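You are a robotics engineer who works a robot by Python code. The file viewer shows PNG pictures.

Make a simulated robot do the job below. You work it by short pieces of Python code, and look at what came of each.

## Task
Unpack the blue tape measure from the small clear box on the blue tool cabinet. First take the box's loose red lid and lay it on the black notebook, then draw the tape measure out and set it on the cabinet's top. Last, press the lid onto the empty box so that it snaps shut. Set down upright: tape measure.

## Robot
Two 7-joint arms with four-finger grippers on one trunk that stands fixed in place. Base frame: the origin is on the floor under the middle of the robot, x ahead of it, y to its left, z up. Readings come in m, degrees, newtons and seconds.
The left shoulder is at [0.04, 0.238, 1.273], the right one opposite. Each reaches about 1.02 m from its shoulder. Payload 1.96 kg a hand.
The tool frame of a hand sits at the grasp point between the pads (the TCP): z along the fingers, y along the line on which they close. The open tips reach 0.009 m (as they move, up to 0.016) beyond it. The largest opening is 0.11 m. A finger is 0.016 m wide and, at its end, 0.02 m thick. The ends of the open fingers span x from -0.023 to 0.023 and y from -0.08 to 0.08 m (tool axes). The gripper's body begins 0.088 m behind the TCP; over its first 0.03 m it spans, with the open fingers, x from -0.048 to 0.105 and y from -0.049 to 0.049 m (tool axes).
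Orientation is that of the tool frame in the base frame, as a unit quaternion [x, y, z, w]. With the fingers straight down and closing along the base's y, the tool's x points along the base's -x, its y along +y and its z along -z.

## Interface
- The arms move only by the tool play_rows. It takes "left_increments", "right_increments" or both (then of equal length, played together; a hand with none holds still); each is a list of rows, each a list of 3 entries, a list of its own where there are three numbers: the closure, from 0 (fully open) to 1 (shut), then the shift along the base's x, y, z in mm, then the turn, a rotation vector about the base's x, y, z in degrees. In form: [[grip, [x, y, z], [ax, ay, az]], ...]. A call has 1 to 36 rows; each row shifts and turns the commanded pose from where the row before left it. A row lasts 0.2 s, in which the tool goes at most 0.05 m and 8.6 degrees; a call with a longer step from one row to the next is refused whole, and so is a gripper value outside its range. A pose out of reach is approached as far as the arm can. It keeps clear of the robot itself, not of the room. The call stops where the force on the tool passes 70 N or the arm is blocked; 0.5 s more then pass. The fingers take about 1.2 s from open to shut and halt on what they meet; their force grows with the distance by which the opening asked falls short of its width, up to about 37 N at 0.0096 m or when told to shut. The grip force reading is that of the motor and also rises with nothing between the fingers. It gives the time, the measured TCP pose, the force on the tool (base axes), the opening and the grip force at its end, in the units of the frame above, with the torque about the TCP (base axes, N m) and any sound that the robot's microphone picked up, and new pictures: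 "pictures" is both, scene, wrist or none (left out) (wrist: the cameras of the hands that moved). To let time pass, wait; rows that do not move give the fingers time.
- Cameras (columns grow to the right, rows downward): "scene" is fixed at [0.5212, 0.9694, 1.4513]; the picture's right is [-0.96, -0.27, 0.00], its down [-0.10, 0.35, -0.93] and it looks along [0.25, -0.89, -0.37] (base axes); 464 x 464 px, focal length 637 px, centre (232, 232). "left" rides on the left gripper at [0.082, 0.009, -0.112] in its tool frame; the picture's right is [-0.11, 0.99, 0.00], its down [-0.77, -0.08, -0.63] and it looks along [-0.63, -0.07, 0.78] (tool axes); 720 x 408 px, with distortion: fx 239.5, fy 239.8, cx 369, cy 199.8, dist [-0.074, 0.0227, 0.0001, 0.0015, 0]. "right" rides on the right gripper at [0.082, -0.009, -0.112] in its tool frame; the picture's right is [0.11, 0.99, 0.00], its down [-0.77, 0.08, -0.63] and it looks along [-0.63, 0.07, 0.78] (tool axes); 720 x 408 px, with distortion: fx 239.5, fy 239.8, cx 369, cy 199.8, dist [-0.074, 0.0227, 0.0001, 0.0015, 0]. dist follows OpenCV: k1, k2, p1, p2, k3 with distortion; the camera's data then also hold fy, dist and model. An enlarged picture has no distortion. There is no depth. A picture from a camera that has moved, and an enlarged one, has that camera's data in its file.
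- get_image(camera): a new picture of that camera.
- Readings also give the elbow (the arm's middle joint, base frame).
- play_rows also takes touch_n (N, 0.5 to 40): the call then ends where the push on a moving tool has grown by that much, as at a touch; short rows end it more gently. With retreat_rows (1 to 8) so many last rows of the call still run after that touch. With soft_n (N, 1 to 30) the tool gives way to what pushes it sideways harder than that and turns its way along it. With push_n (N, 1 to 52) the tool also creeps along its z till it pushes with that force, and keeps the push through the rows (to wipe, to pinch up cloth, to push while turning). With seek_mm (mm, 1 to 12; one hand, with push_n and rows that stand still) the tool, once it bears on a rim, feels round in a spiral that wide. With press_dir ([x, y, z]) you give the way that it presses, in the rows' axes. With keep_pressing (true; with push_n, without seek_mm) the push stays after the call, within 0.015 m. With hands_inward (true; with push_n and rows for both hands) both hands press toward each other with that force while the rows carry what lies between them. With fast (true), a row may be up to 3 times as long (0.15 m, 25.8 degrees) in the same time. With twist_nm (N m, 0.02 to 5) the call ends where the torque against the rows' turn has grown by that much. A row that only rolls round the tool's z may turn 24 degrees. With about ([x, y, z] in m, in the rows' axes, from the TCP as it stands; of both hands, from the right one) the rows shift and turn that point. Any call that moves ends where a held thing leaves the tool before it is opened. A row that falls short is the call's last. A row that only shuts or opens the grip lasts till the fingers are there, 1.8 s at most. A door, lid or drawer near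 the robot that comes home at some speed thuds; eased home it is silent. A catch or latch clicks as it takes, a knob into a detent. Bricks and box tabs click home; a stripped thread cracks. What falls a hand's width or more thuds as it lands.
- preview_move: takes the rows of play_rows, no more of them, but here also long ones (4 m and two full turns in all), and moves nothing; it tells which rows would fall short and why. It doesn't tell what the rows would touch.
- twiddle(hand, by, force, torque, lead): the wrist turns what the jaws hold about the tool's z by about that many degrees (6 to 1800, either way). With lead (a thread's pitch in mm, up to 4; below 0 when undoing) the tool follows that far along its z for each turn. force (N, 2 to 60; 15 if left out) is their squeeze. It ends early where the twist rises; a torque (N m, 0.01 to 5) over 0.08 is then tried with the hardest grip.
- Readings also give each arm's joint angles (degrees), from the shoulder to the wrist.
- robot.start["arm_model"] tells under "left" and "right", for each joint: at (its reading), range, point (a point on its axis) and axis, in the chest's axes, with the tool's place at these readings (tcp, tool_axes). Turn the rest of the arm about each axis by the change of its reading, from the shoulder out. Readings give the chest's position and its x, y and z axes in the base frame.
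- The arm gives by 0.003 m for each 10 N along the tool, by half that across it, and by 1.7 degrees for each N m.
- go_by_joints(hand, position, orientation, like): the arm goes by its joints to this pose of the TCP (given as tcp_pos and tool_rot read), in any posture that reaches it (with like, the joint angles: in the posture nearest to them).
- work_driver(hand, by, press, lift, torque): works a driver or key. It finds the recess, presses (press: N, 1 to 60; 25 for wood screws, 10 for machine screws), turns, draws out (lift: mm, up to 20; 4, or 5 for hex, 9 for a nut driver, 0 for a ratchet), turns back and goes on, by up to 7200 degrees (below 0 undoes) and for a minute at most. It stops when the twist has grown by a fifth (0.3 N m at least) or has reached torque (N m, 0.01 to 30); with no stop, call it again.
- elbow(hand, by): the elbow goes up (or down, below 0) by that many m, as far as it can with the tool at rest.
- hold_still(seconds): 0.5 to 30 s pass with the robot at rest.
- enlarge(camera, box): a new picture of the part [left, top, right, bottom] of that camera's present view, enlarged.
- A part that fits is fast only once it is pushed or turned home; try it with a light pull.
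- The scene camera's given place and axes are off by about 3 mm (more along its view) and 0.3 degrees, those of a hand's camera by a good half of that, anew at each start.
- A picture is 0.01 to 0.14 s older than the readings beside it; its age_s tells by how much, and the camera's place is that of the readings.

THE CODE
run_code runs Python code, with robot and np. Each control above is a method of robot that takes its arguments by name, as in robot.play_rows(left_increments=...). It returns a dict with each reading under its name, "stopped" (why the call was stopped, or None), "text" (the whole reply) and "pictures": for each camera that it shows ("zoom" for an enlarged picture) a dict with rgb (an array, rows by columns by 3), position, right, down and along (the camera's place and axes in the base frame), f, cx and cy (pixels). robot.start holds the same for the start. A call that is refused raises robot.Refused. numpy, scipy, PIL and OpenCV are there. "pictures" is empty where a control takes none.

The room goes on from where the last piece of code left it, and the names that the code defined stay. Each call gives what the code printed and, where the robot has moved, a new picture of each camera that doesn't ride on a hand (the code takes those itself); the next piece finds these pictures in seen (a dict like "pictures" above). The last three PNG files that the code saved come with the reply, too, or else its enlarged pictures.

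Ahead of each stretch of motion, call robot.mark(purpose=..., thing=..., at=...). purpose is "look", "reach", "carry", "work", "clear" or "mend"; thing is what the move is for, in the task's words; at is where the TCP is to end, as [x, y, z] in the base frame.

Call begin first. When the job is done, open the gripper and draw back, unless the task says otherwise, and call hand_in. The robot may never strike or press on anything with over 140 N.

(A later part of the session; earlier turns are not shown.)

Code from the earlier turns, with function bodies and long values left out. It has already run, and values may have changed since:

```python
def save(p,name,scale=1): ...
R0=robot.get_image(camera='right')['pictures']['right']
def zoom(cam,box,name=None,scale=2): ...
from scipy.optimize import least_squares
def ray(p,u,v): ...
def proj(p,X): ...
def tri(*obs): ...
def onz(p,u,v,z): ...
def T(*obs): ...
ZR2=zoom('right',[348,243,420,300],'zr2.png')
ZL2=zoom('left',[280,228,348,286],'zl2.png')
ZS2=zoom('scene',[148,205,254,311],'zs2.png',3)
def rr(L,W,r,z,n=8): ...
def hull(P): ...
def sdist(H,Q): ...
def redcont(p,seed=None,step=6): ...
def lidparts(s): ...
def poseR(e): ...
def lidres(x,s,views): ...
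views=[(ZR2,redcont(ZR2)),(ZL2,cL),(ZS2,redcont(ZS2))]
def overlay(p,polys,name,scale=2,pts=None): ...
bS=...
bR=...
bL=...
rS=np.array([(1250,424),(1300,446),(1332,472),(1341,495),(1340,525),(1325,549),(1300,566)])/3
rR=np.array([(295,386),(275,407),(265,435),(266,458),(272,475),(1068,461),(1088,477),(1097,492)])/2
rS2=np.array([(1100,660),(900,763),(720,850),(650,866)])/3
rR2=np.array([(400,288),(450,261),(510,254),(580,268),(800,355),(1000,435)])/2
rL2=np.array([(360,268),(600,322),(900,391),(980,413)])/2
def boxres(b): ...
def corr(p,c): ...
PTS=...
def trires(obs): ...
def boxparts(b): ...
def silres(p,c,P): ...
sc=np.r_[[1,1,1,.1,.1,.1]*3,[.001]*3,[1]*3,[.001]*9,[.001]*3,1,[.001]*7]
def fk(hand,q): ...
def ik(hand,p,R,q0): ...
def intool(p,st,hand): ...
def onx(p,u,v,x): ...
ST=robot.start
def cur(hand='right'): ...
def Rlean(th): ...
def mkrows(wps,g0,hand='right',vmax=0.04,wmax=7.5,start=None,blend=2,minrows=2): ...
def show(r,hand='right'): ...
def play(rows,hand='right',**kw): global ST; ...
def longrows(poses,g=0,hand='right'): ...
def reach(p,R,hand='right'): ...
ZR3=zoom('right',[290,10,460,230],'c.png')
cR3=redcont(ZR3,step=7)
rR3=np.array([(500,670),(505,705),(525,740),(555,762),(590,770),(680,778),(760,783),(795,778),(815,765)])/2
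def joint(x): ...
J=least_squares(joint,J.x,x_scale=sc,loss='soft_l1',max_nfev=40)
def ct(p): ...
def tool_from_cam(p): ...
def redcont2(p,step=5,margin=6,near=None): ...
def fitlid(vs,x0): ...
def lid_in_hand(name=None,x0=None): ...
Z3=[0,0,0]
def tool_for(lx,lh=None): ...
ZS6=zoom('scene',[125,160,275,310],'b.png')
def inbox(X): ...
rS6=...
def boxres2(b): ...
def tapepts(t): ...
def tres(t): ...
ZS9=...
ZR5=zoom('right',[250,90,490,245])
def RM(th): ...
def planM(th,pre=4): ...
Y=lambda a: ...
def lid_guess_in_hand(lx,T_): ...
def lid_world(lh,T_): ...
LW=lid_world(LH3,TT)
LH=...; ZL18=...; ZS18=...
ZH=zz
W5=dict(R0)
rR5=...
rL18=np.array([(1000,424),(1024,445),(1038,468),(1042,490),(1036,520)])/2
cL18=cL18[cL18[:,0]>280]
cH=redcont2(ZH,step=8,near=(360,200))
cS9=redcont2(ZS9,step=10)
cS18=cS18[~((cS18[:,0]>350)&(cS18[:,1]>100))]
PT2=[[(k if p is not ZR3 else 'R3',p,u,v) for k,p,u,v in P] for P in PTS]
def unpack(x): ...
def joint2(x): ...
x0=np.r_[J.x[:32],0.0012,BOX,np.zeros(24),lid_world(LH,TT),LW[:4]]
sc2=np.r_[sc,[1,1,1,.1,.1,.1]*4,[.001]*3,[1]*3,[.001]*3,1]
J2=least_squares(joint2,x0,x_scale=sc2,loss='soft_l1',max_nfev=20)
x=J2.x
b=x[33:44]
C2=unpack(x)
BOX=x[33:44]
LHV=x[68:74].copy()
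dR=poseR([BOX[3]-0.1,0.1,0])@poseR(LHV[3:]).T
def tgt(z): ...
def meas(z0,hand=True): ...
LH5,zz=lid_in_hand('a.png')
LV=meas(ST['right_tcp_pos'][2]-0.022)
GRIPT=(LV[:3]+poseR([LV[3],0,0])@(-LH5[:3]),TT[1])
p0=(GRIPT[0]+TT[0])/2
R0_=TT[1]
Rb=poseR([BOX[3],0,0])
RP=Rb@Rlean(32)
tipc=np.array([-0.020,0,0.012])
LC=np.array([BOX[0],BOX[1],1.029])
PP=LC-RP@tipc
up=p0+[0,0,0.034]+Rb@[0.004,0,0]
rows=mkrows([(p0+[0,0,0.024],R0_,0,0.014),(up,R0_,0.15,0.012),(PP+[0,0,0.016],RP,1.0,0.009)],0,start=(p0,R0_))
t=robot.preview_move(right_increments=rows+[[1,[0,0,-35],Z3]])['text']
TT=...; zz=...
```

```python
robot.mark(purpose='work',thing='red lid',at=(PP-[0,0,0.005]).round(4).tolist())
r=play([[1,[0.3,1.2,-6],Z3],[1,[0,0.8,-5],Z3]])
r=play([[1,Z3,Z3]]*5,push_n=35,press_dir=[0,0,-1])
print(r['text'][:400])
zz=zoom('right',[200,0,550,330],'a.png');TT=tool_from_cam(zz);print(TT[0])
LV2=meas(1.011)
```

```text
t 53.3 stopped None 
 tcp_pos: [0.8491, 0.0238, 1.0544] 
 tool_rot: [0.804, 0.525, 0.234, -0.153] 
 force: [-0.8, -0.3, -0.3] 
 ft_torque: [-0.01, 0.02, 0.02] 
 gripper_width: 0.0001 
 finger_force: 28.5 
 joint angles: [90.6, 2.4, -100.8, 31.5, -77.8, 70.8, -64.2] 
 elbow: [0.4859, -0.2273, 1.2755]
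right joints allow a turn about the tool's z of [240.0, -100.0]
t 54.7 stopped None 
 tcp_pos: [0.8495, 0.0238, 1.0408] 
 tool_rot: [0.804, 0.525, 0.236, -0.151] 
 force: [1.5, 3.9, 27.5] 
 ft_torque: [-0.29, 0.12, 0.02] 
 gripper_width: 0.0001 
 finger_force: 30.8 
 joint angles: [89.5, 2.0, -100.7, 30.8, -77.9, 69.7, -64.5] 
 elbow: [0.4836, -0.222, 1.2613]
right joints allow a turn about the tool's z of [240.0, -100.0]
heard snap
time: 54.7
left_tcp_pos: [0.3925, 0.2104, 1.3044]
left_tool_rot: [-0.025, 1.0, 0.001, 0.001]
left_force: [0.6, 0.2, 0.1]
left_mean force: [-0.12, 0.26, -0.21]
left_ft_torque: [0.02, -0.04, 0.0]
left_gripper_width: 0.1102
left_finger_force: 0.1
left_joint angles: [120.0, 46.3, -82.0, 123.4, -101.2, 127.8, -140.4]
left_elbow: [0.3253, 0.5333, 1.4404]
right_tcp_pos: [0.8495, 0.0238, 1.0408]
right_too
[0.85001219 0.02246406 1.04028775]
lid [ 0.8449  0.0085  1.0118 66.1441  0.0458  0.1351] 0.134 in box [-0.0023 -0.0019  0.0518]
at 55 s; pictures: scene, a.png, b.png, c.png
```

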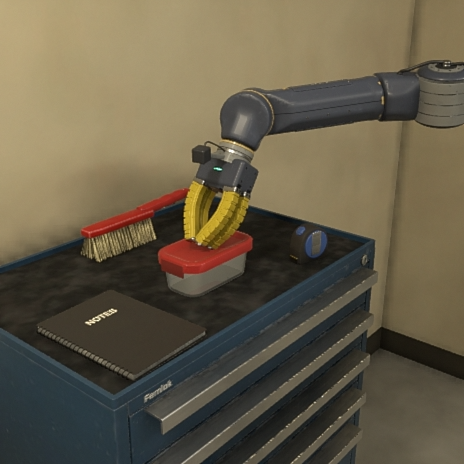

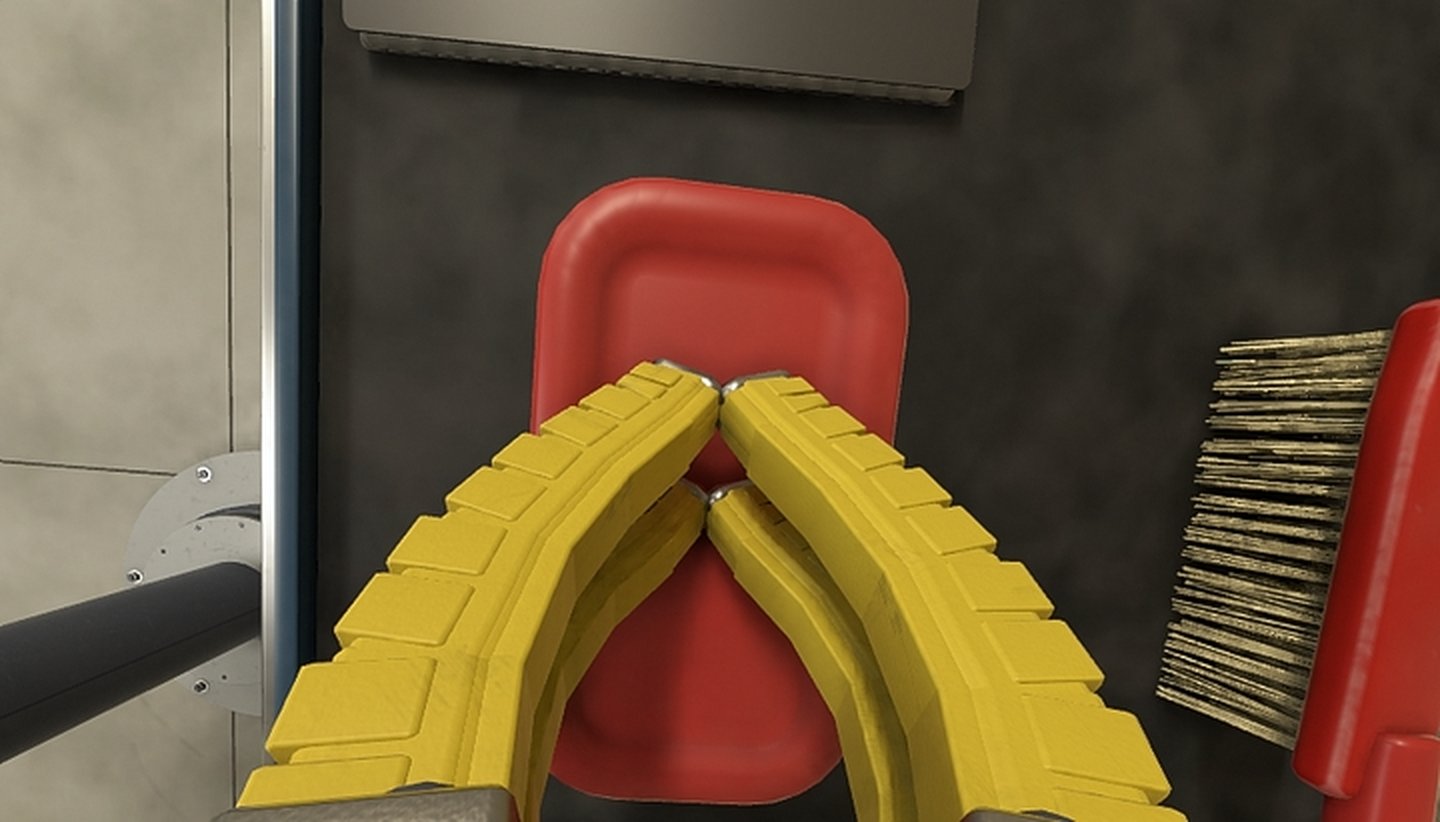

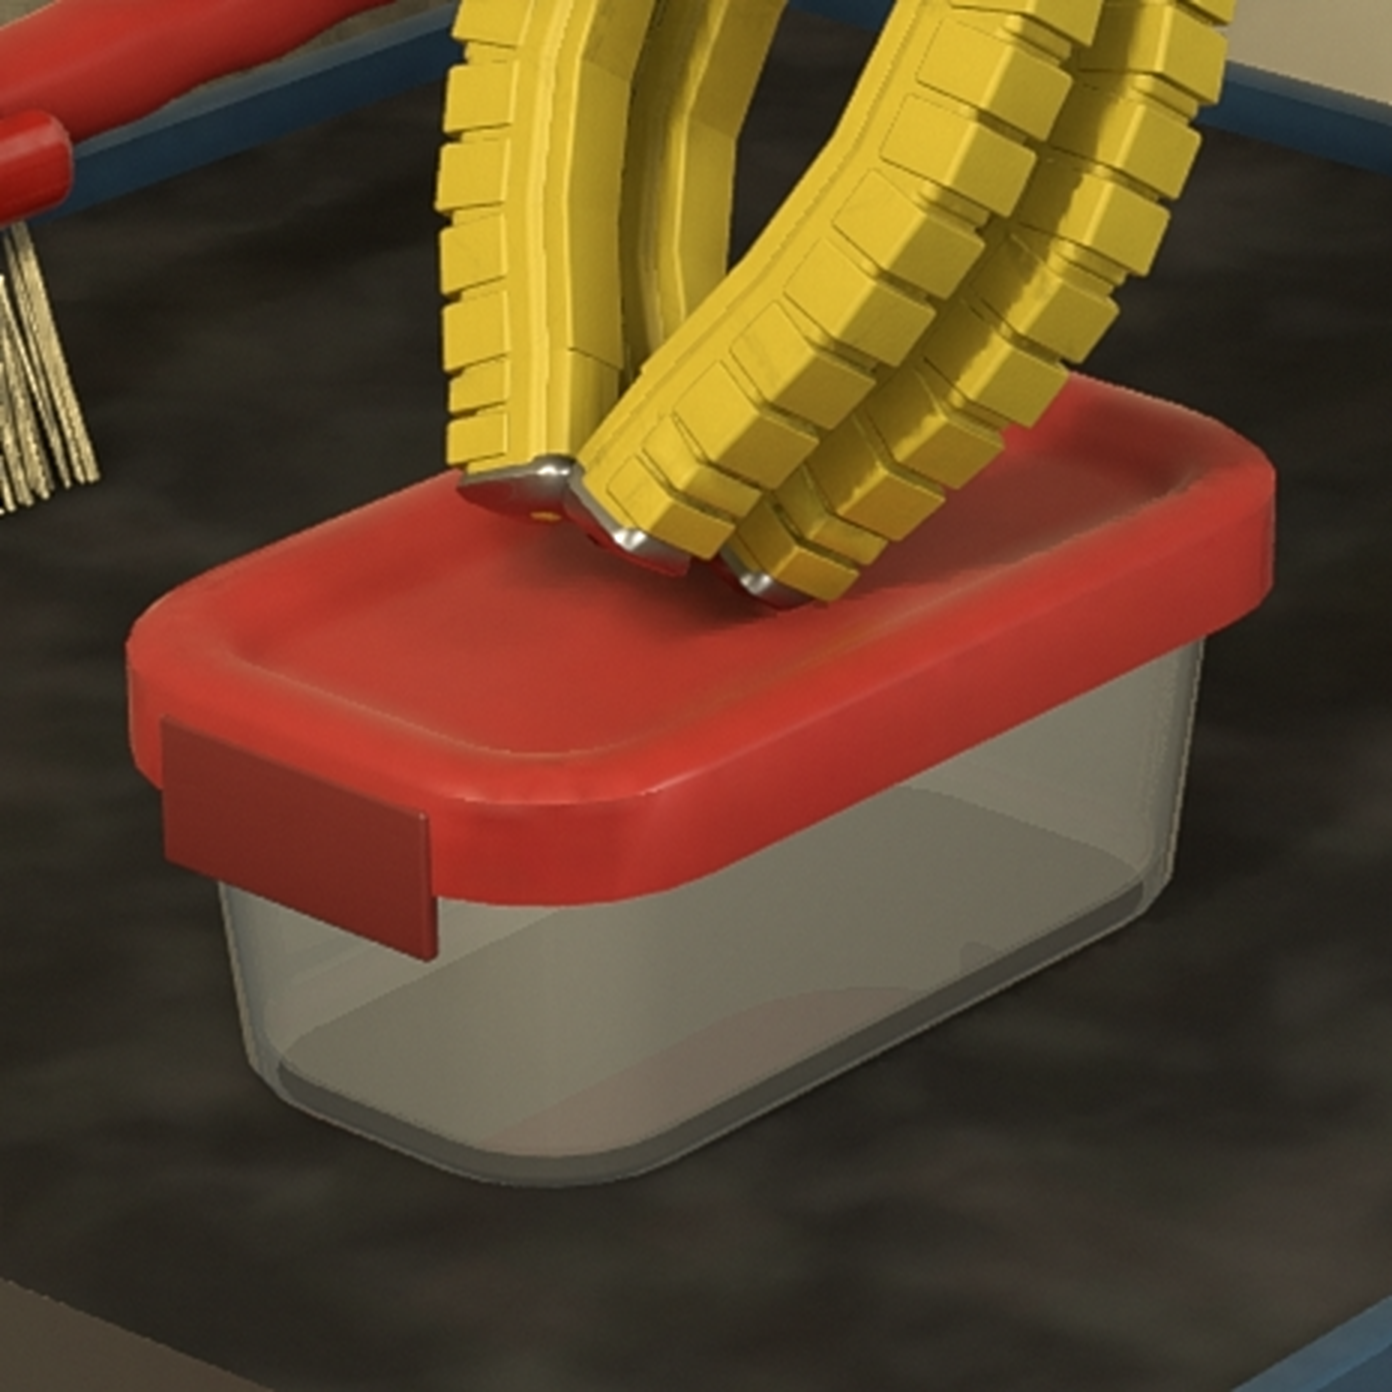

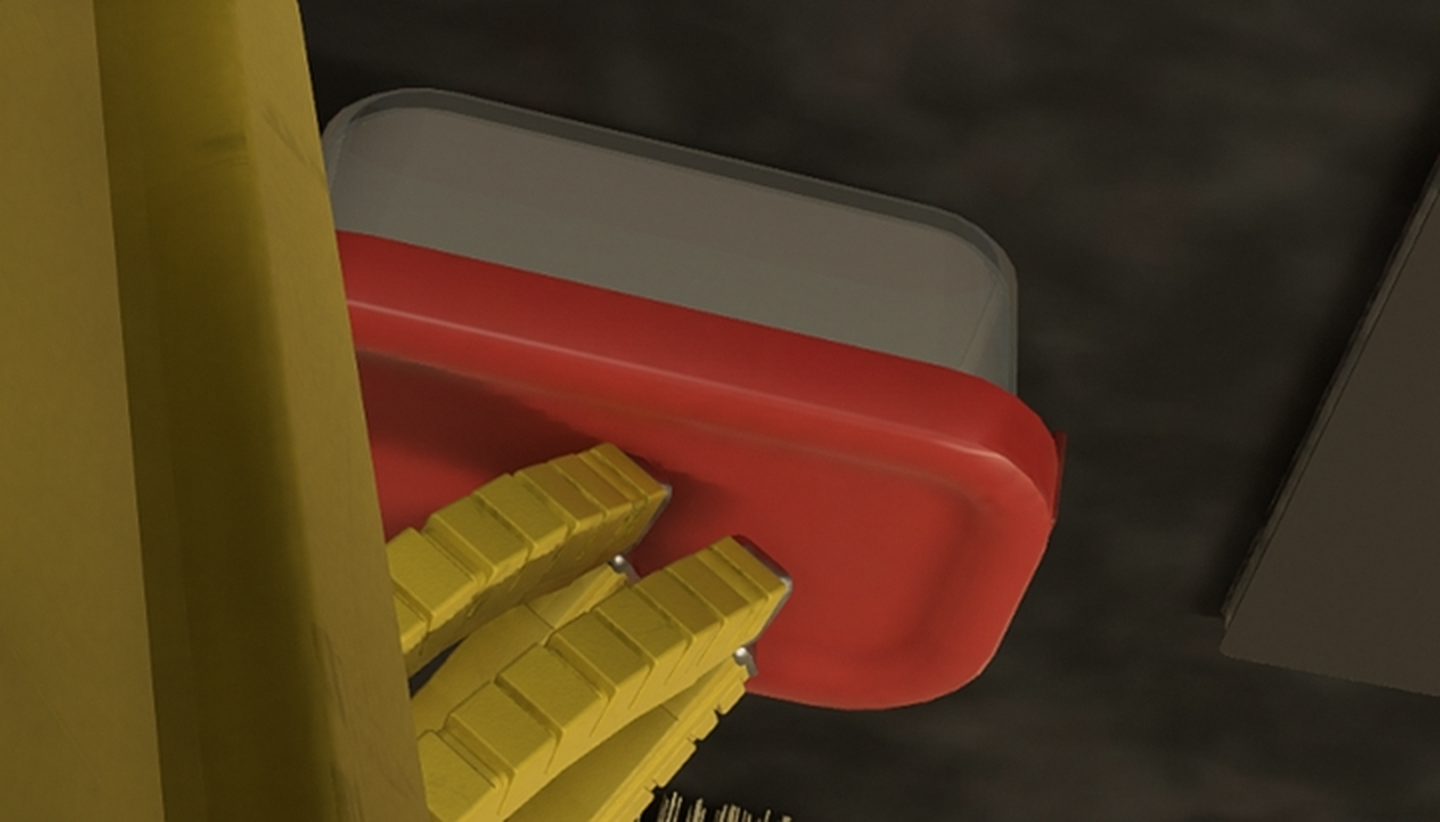

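```python
p0=(TT[0]+cur()[0]-[0.001,0.001,0.001])/2
GP=np.array([0.8437,0.0107,1.0325])+Rb@[0.012,0,0]
rows=mkrows([(p0+[0,0,0.018],RP,1,0.012),(GP+[0,0,0.034],RP,0,0.002)],1,start=(p0,TT[1]),blend=1)
rows=[[1,[0,0,8],Z3],[0.9,[0,0,9],Z3],[0.5,[0,0,4],Z3],[0.1,[0,0,2],Z3],[0,[0,0,1],Z3],[0,Z3,Z3],[0,Z3,Z3]]
robot.mark(purpose='reach',thing='red lid',at=GP.round(4).tolist())
r=play(rows)
LHx,zz=lid_in_hand('a.png',lid_guess_in_hand([0.8437,0.0107,1.012,BOX[3],0,0],cur()));TT=tool_from_cam(zz);LW=lid_world(LHx,TT);print(TT[0],LW.round(4))
LV3=meas(1.012)
```

```text
t 56.8 stopped None 
 tcp_pos: [0.8488, 0.0238, 1.0499] 
 tool_rot: [0.804, 0.526, 0.231, -0.153] 
 force: [0.7, 0.8, 0.3] 
 ft_torque: [0.04, -0.01, -0.04] 
 gripper_width: 0.1096 
 finger_force: 0.0 
 joint angles: [90.3, 2.1, -100.8, 30.9, -78.0, 71.0, -64.4] 
 elbow: [0.4816, -0.2232, 1.2687]
right joints allow a turn about the tool's z of [240.0, -100.0]
lid in hand [  0.0014   0.0081  -0.0385   1.552  -16.2638  -0.8244] 0.259
[0.84900426 0.02225084 1.04925269] [ 0.8378  0.0172  1.0118 67.8667 -0.4401 -0.234 ]
lid [ 0.8364  0.0163  1.0132 67.4803  0.1047  0.412 ] 0.217 in box [0.0014 0.0091 0.0532]
at 57 s; pictures: scene, a.png, b.png, c.png
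```

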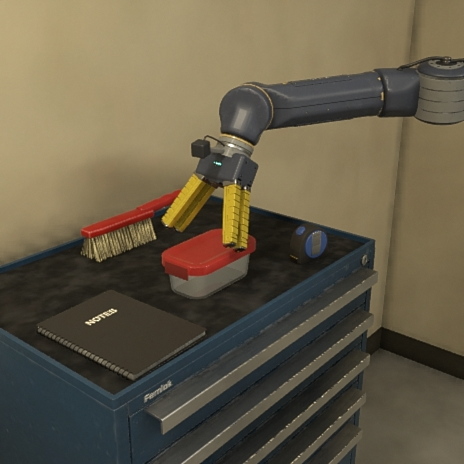

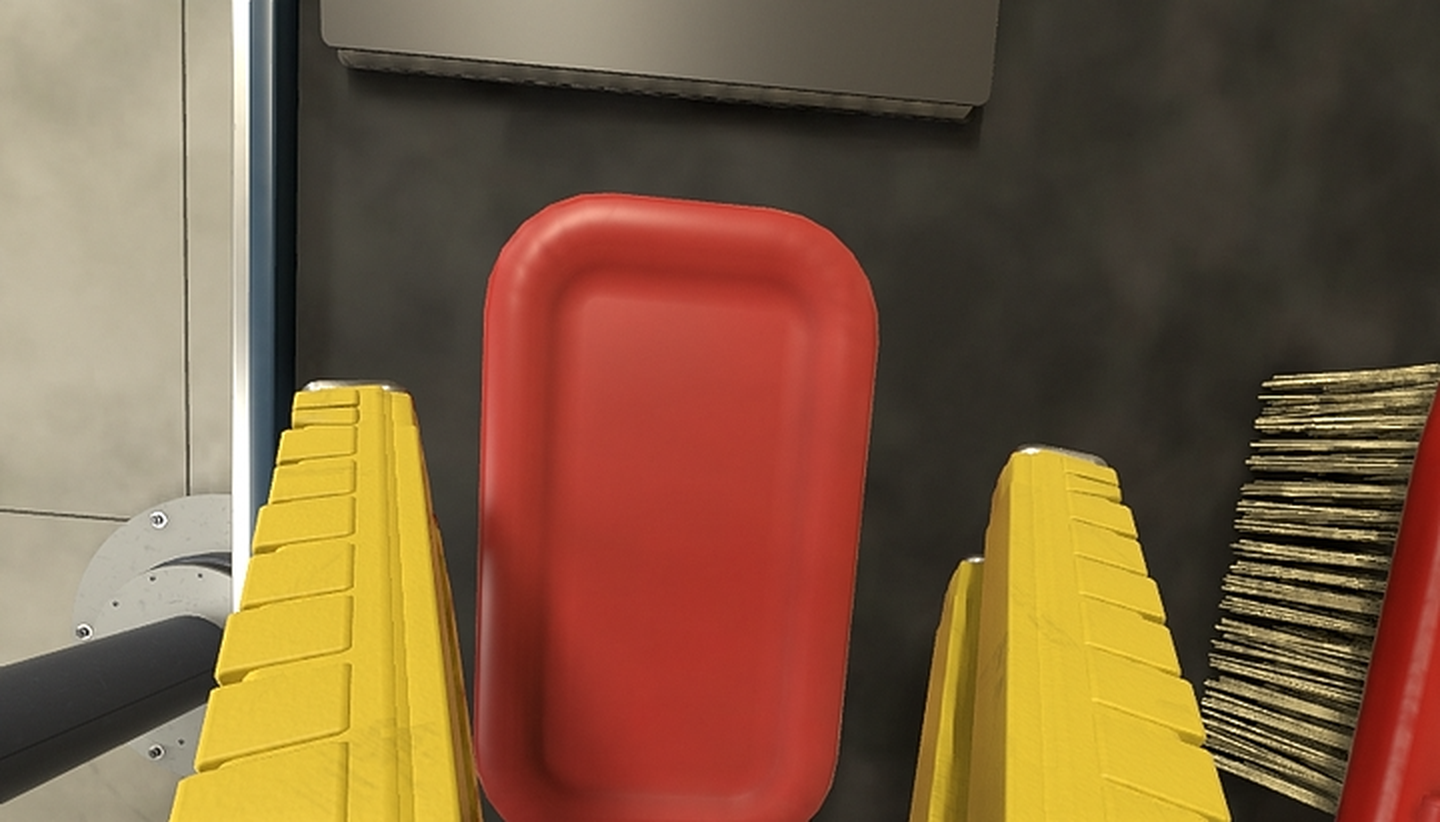

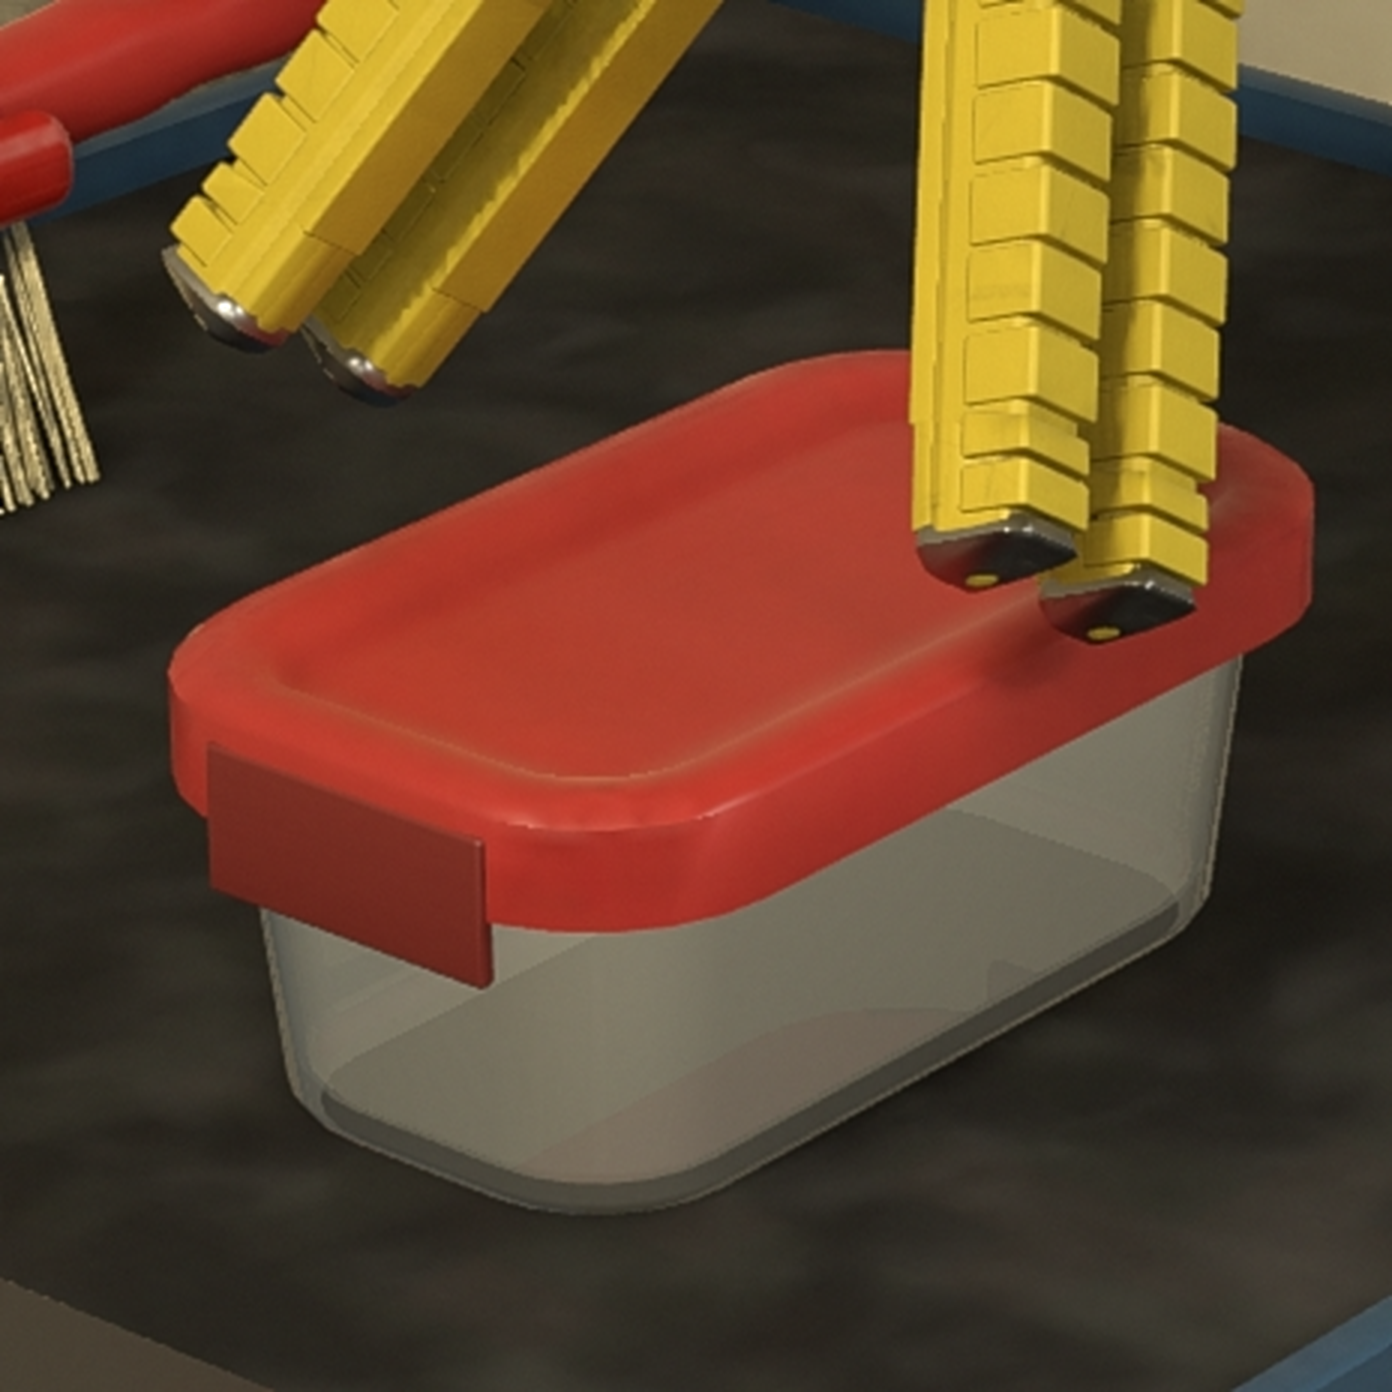

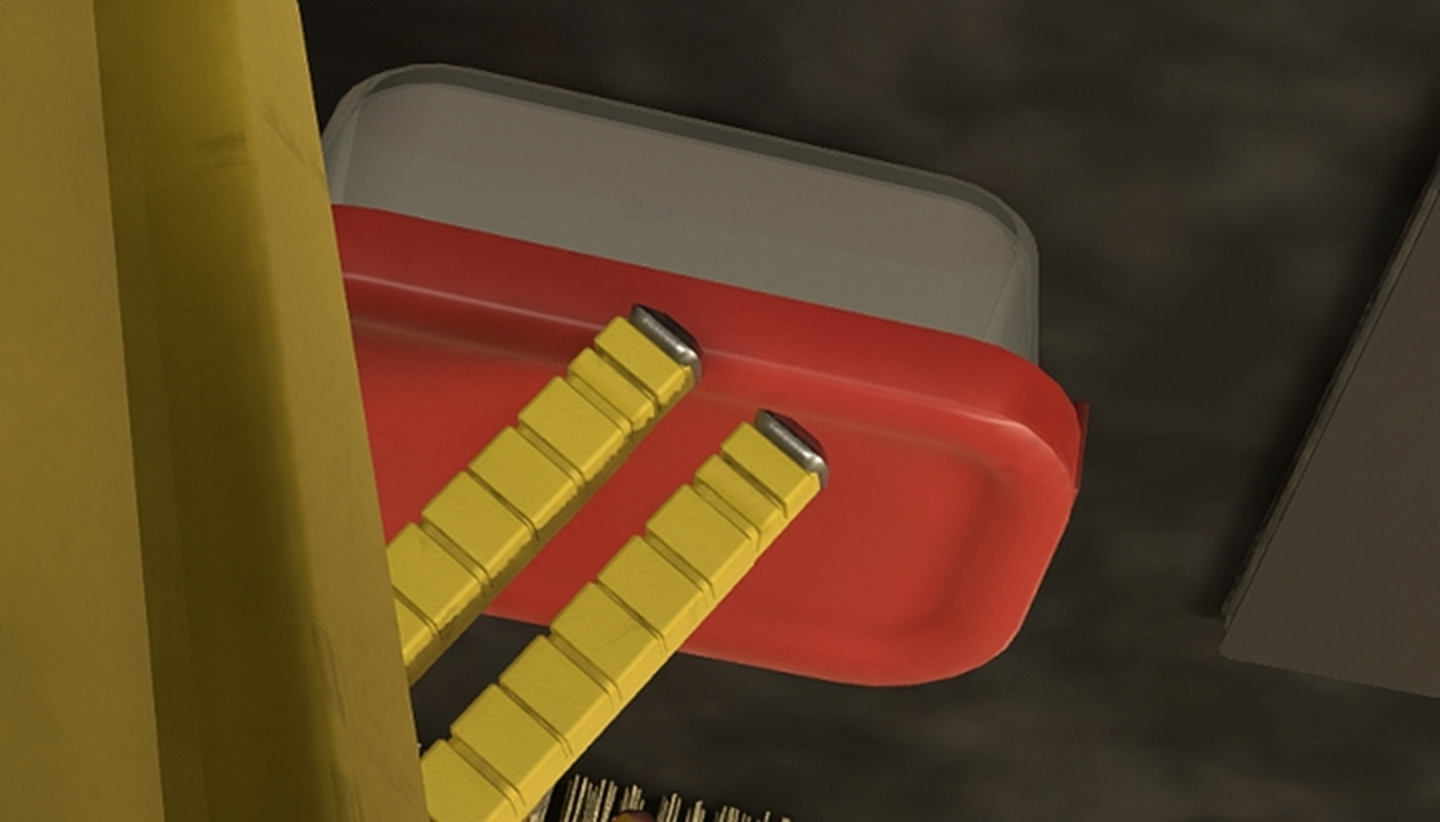

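```python
Rl=poseR([67.7,0,0]);RP2=Rl@Rlean(32)
GP=np.array([LW[0],LW[1],1.0325])+Rl@[0.010,0,0]
mid=GP+[0,0,0.014]
robot.mark(purpose='reach',thing='red lid',at=GP.round(4).tolist())
r=play(mkrows([(mid,RP2,0),(GP,RP2,0)],0,vmax=0.008,start=TT,blend=1))
LHx,zz=lid_in_hand('a.png',lid_guess_in_hand(LW,cur()));TT=tool_from_cam(zz);print(TT[0],GP)
if abs(LHx[1])<0.003 and np.linalg.norm(r['right_force'])<2.5:
    r=play([[0.1,Z3,Z3],[0.2,Z3,Z3],[0.2,Z3,Z3]])
    ZA=zoom('scene',[148,200,262,314],'a.png',2);zA=cur()[0][2]
    robot.mark(purpose='work',thing='red lid',at=(GP+[0,0,0.008]).round(4).tolist())
    r=play([[0.2,[0,0,2],Z3],[0.2,[0,0,3],Z3],[0.2,[0,0,3],Z3]])
    ZB=zoom('scene',[148,200,262,314],'b.png',2);zoom('left',[280,228,348,286],'c.png')
```

```text
t 58.0 stopped None 
 tcp_pos: [0.8401, 0.0271, 1.0326] 
 tool_rot: [0.798, 0.536, 0.23, -0.155] 
 force: [0.1, -0.3, 0.6] 
 ft_torque: [0.0, 0.02, -0.01] 
 gripper_width: 0.1096 
 finger_force: 0.0 
 joint angles: [89.2, 2.9, -100.7, 33.5, -78.3, 69.4, -64.1] 
 elbow: [0.4839, -0.2264, 1.26]
right joints allow a turn about the tool's z of [240.0, -110.0]
lid in hand [ -0.004   -0.0004  -0.023   -0.0704 -16.3086  -0.5971] 0.208
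[0.84054035 0.02679548 1.03328819] [0.84163343 0.02643647 1.0325    ]
t 59.3 stopped None 
 tcp_pos: [0.8419, 0.0268, 1.0331] 
 tool_rot: [0.797, 0.537, 0.229, -0.154] 
 force: [0.3, 0.9, -0.1] 
 ft_torque: [-0.01, -0.01, 0.01] 
 gripper_width: 0.0977 
 finger_force: 27.6 
 joint angles: [89.2, 2.9, -100.8, 33.5, -78.3, 69.4, -64.2] 
 elbow: [0.4839, -0.2264, 1.26]
right joints allow a turn about the tool's z of [240.0, -110.0]
t 60.3 stopped None 
 tcp_pos: [0.8413, 0.0278, 1.0417] 
 tool_rot: [0.797, 0.537, 0.229, -0.154] 
 force: [1.0, -0.2, -1.0] 
 ft_torque: [0.01, 0.0, -0.01] 
 gripper_width: 0.0977 
 finger_force: 28.2 
 joint angles: [89.9, 2.9, -100.8, 33.6, -78.4, 70.0, -64.1] 
 elbow: [0.4824, -0.2309, 1.2656]
right joints allow a turn about the tool's z of [240.0, -110.0]
at 60 s; pictures: scene, a.png, b.png, c.png
```

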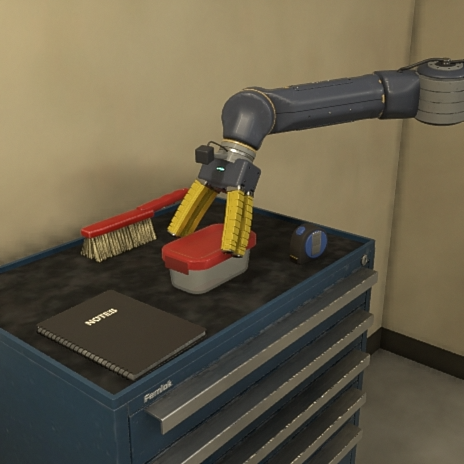

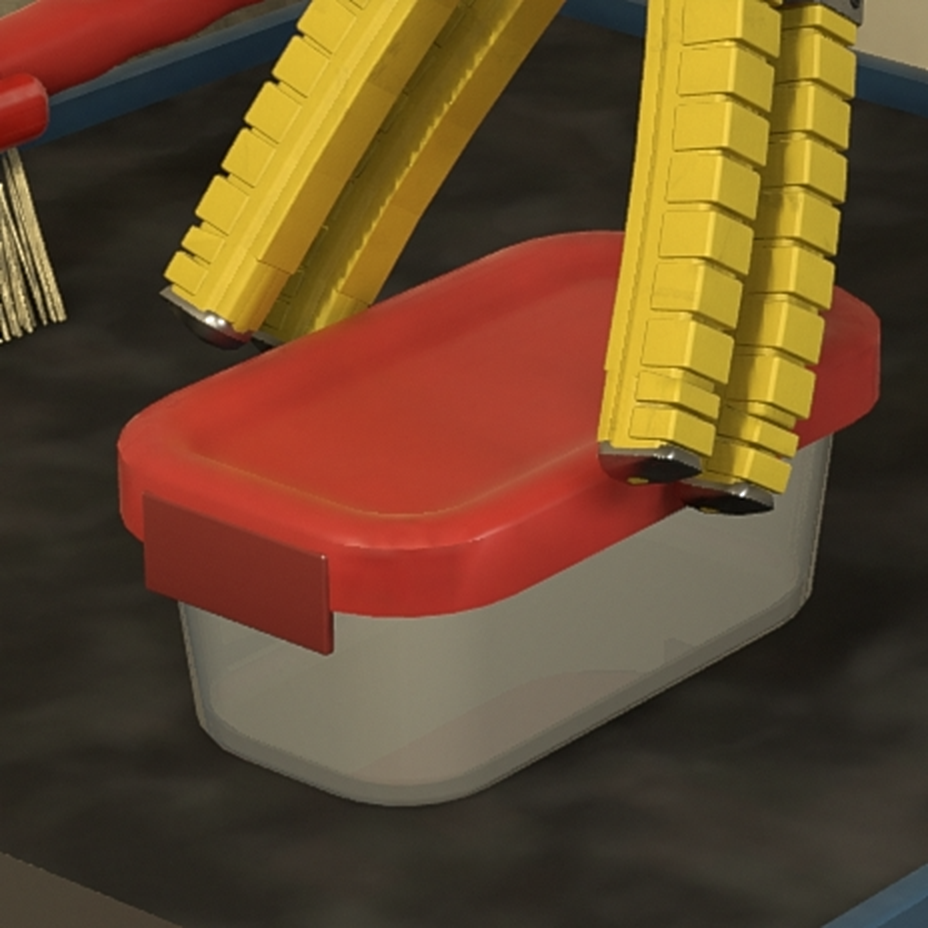

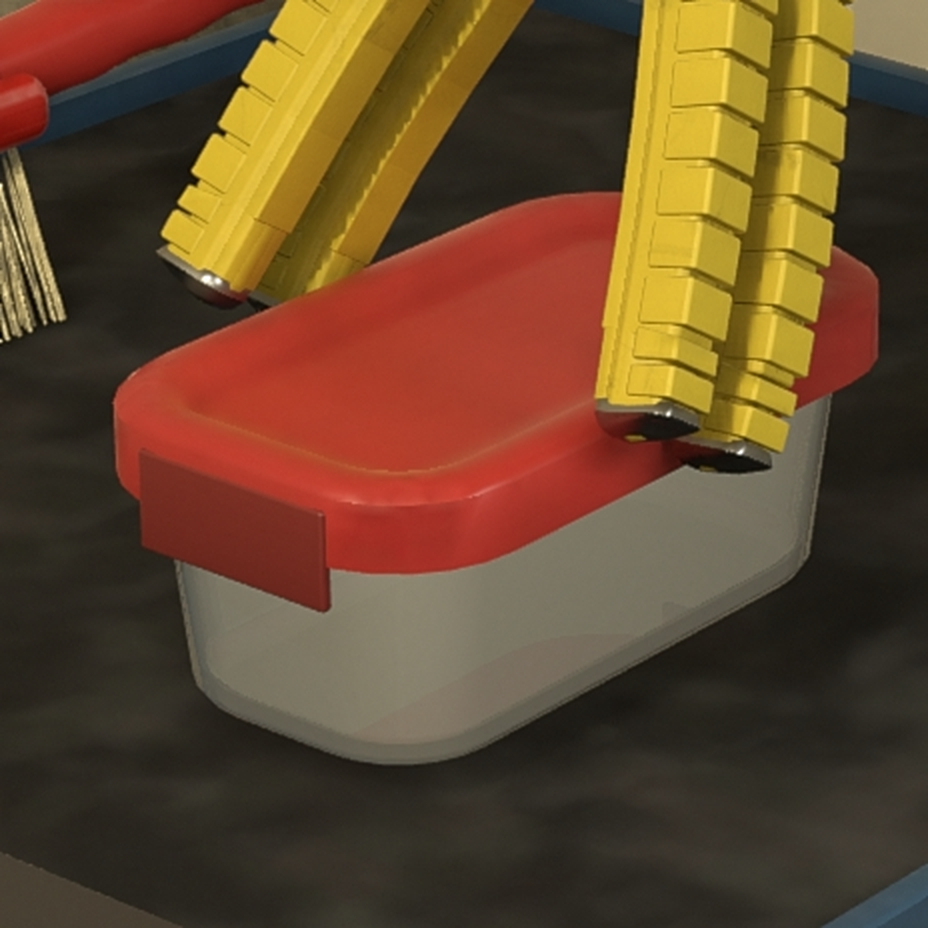

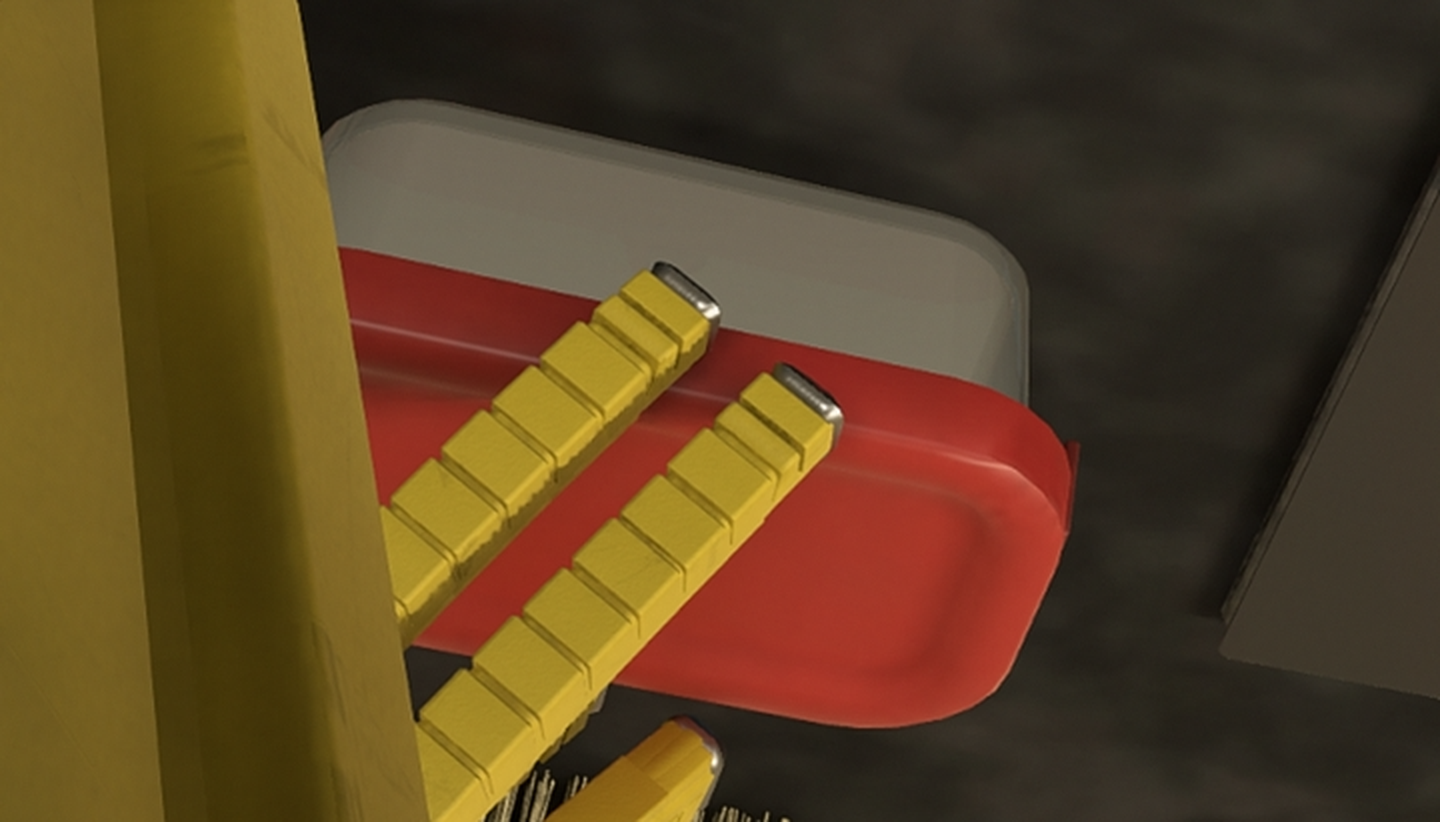

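```python
robot.mark(purpose='carry',thing='small clear box',at=(GP+[0.006,-0.005,-0.001]).round(4).tolist())
r=play([[0.2,[3,-2.5,-2],Z3]]*2+[[0.2,[0,0,-1.5],Z3]]*6,touch_n=2.5)
zoom('scene',[148,200,262,314],'a.png',2)
p0,R0_=cur()
END=np.array([0.74,-0.05,1.19])
robot.mark(purpose='clear',thing='red lid',at=END.tolist())
r=play([[0,Z3,Z3]])
if r['right_gripper_width']>0.108:
    r=play(mkrows([(p0+[0,0,0.05],R0_,0,0.02),(END,R0_,0)],0,vmax=0.035))
zoom('scene',[135,150,355,340],'b.png',2);zf=zoom('scene',[148,200,262,314],'c.png',2)
```

```text
t 62.5 stopped stopped in row 8 (right hand): the force on the tool changed by as much as was asked; the commanded pose now lies on the row's line, as far along as the tool got 
 tcp_pos: [0.8464, 0.021, 1.0339] 
 tool_rot: [0.797, 0.537, 0.23, -0.153] 
 force: [0.5, -0.7, 0.4] 
 ft_torque: [-0.06, -0.04, 0.01] 
 gripper_width: 0.0977 
 finger_force: 27.9 
 joint angles: [88.8, 1.7, -100.5, 29.6, -78.0, 71.0, -67.3] 
 elbow: [0.4836, -0.2189, 1.2577]
right joints allow a turn about the tool's z of [240.0, -100.0]
stopped in row 8 (right hand) the force on the tool changed by as much as was asked; the commanded pose now lies on the row's line, as far along as the tool got
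t 63.2 stopped None 
 tcp_pos: [0.8464, 0.021, 1.0339] 
 tool_rot: [0.797, 0.537, 0.23, -0.153] 
 force: [0.2, -0.1, 0.3] 
 ft_torque: [0.03, 0.0, -0.01] 
 gripper_width: 0.1097 
 finger_force: 0.2 
 joint angles: [88.8, 1.7, -100.5, 29.6, -78.0, 71.0, -67.3] 
 elbow: [0.4836, -0.2189, 1.2577]
right joints allow a turn about the tool's z of [240.0, -100.0]
t 65.7 stopped None 
 tcp_pos: [0.7412, -0.049, 1.1884] 
 tool_rot: [0.798, 0.536, 0.23, -0.152] 
 force: [0.2, 0.2, -0.1] 
 ft_torque: [0.06, 0.02, 0.02] 
 gripper_width: 0.1097 
 finger_force: 0.0 
 joint angles: [105.6, 25.0, -101.6, 74.9, -82.6, 69.4, -41.9] 
 elbow: [0.4416, -0.394, 1.3794]
right joints allow a turn about the tool's z of [220.0, -130.0]
at 66 s; pictures: scene, a.png, b.png, c.png
```

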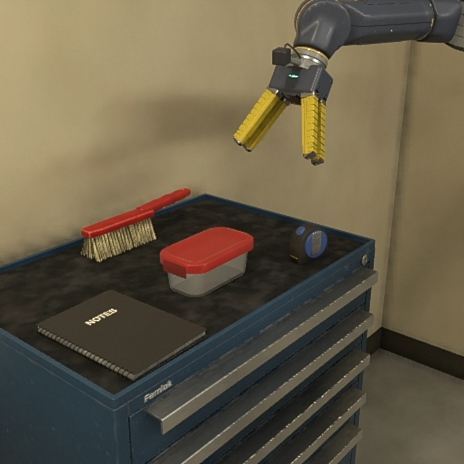

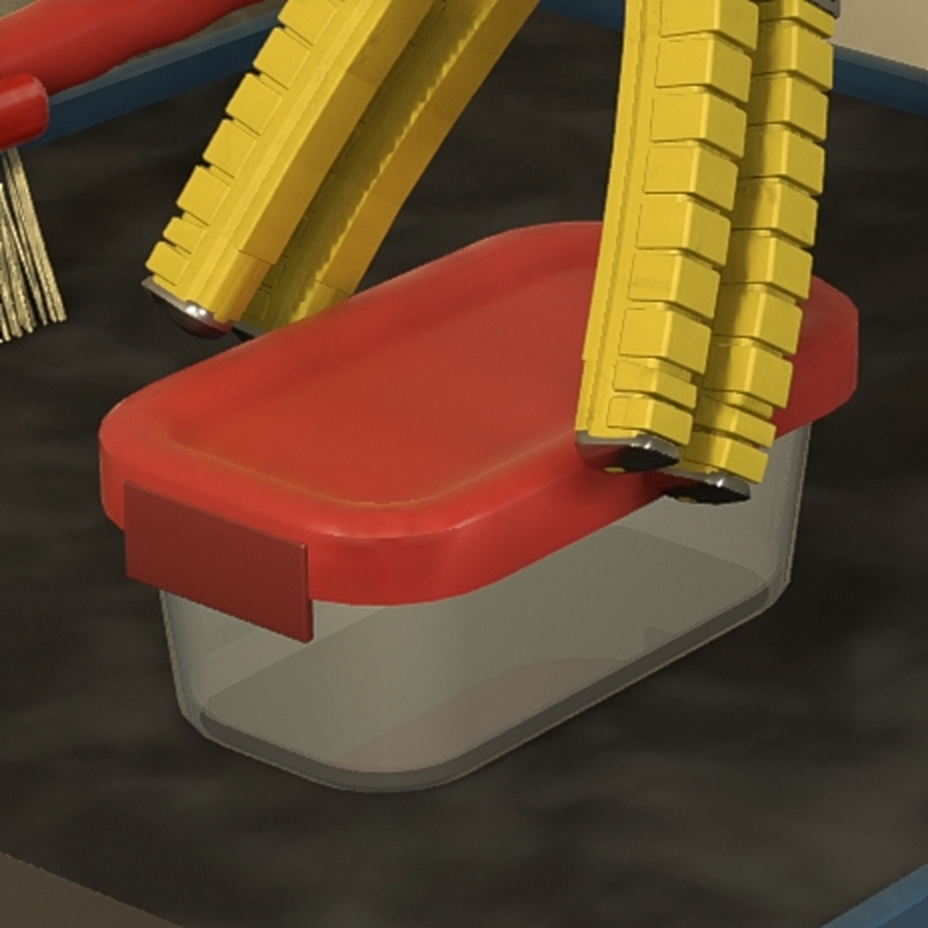

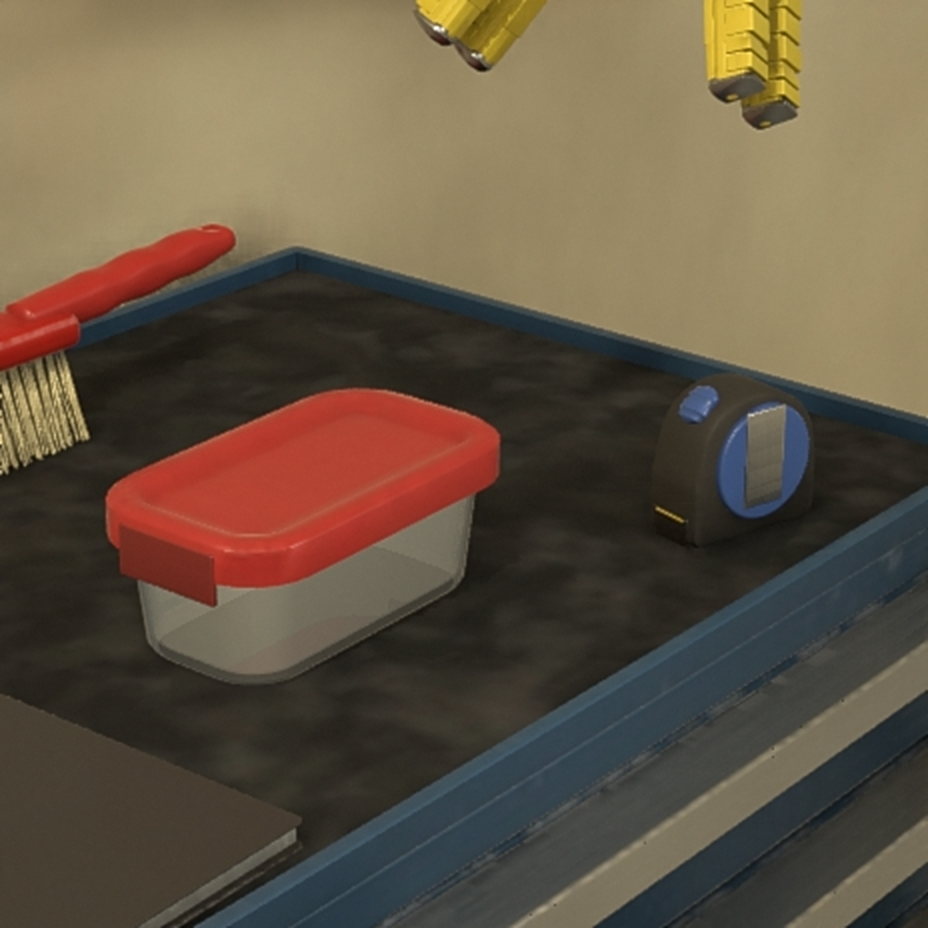

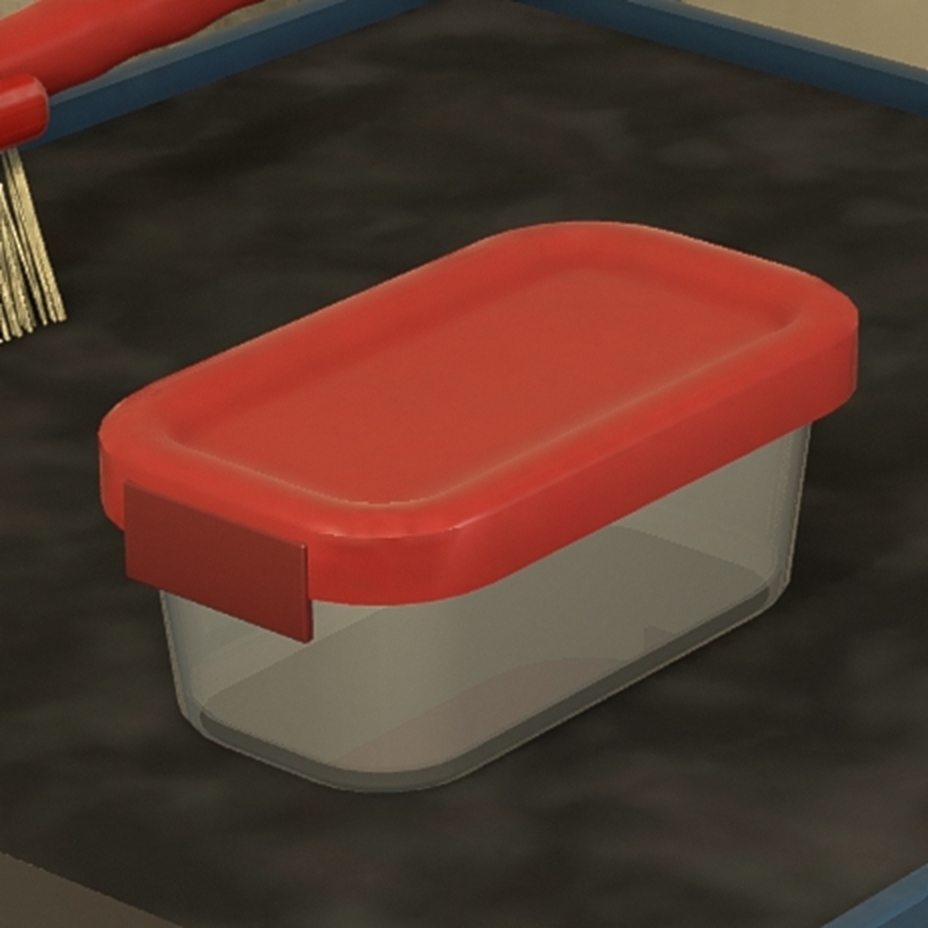

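Request:
hand_in()

```text
Handed in.
```

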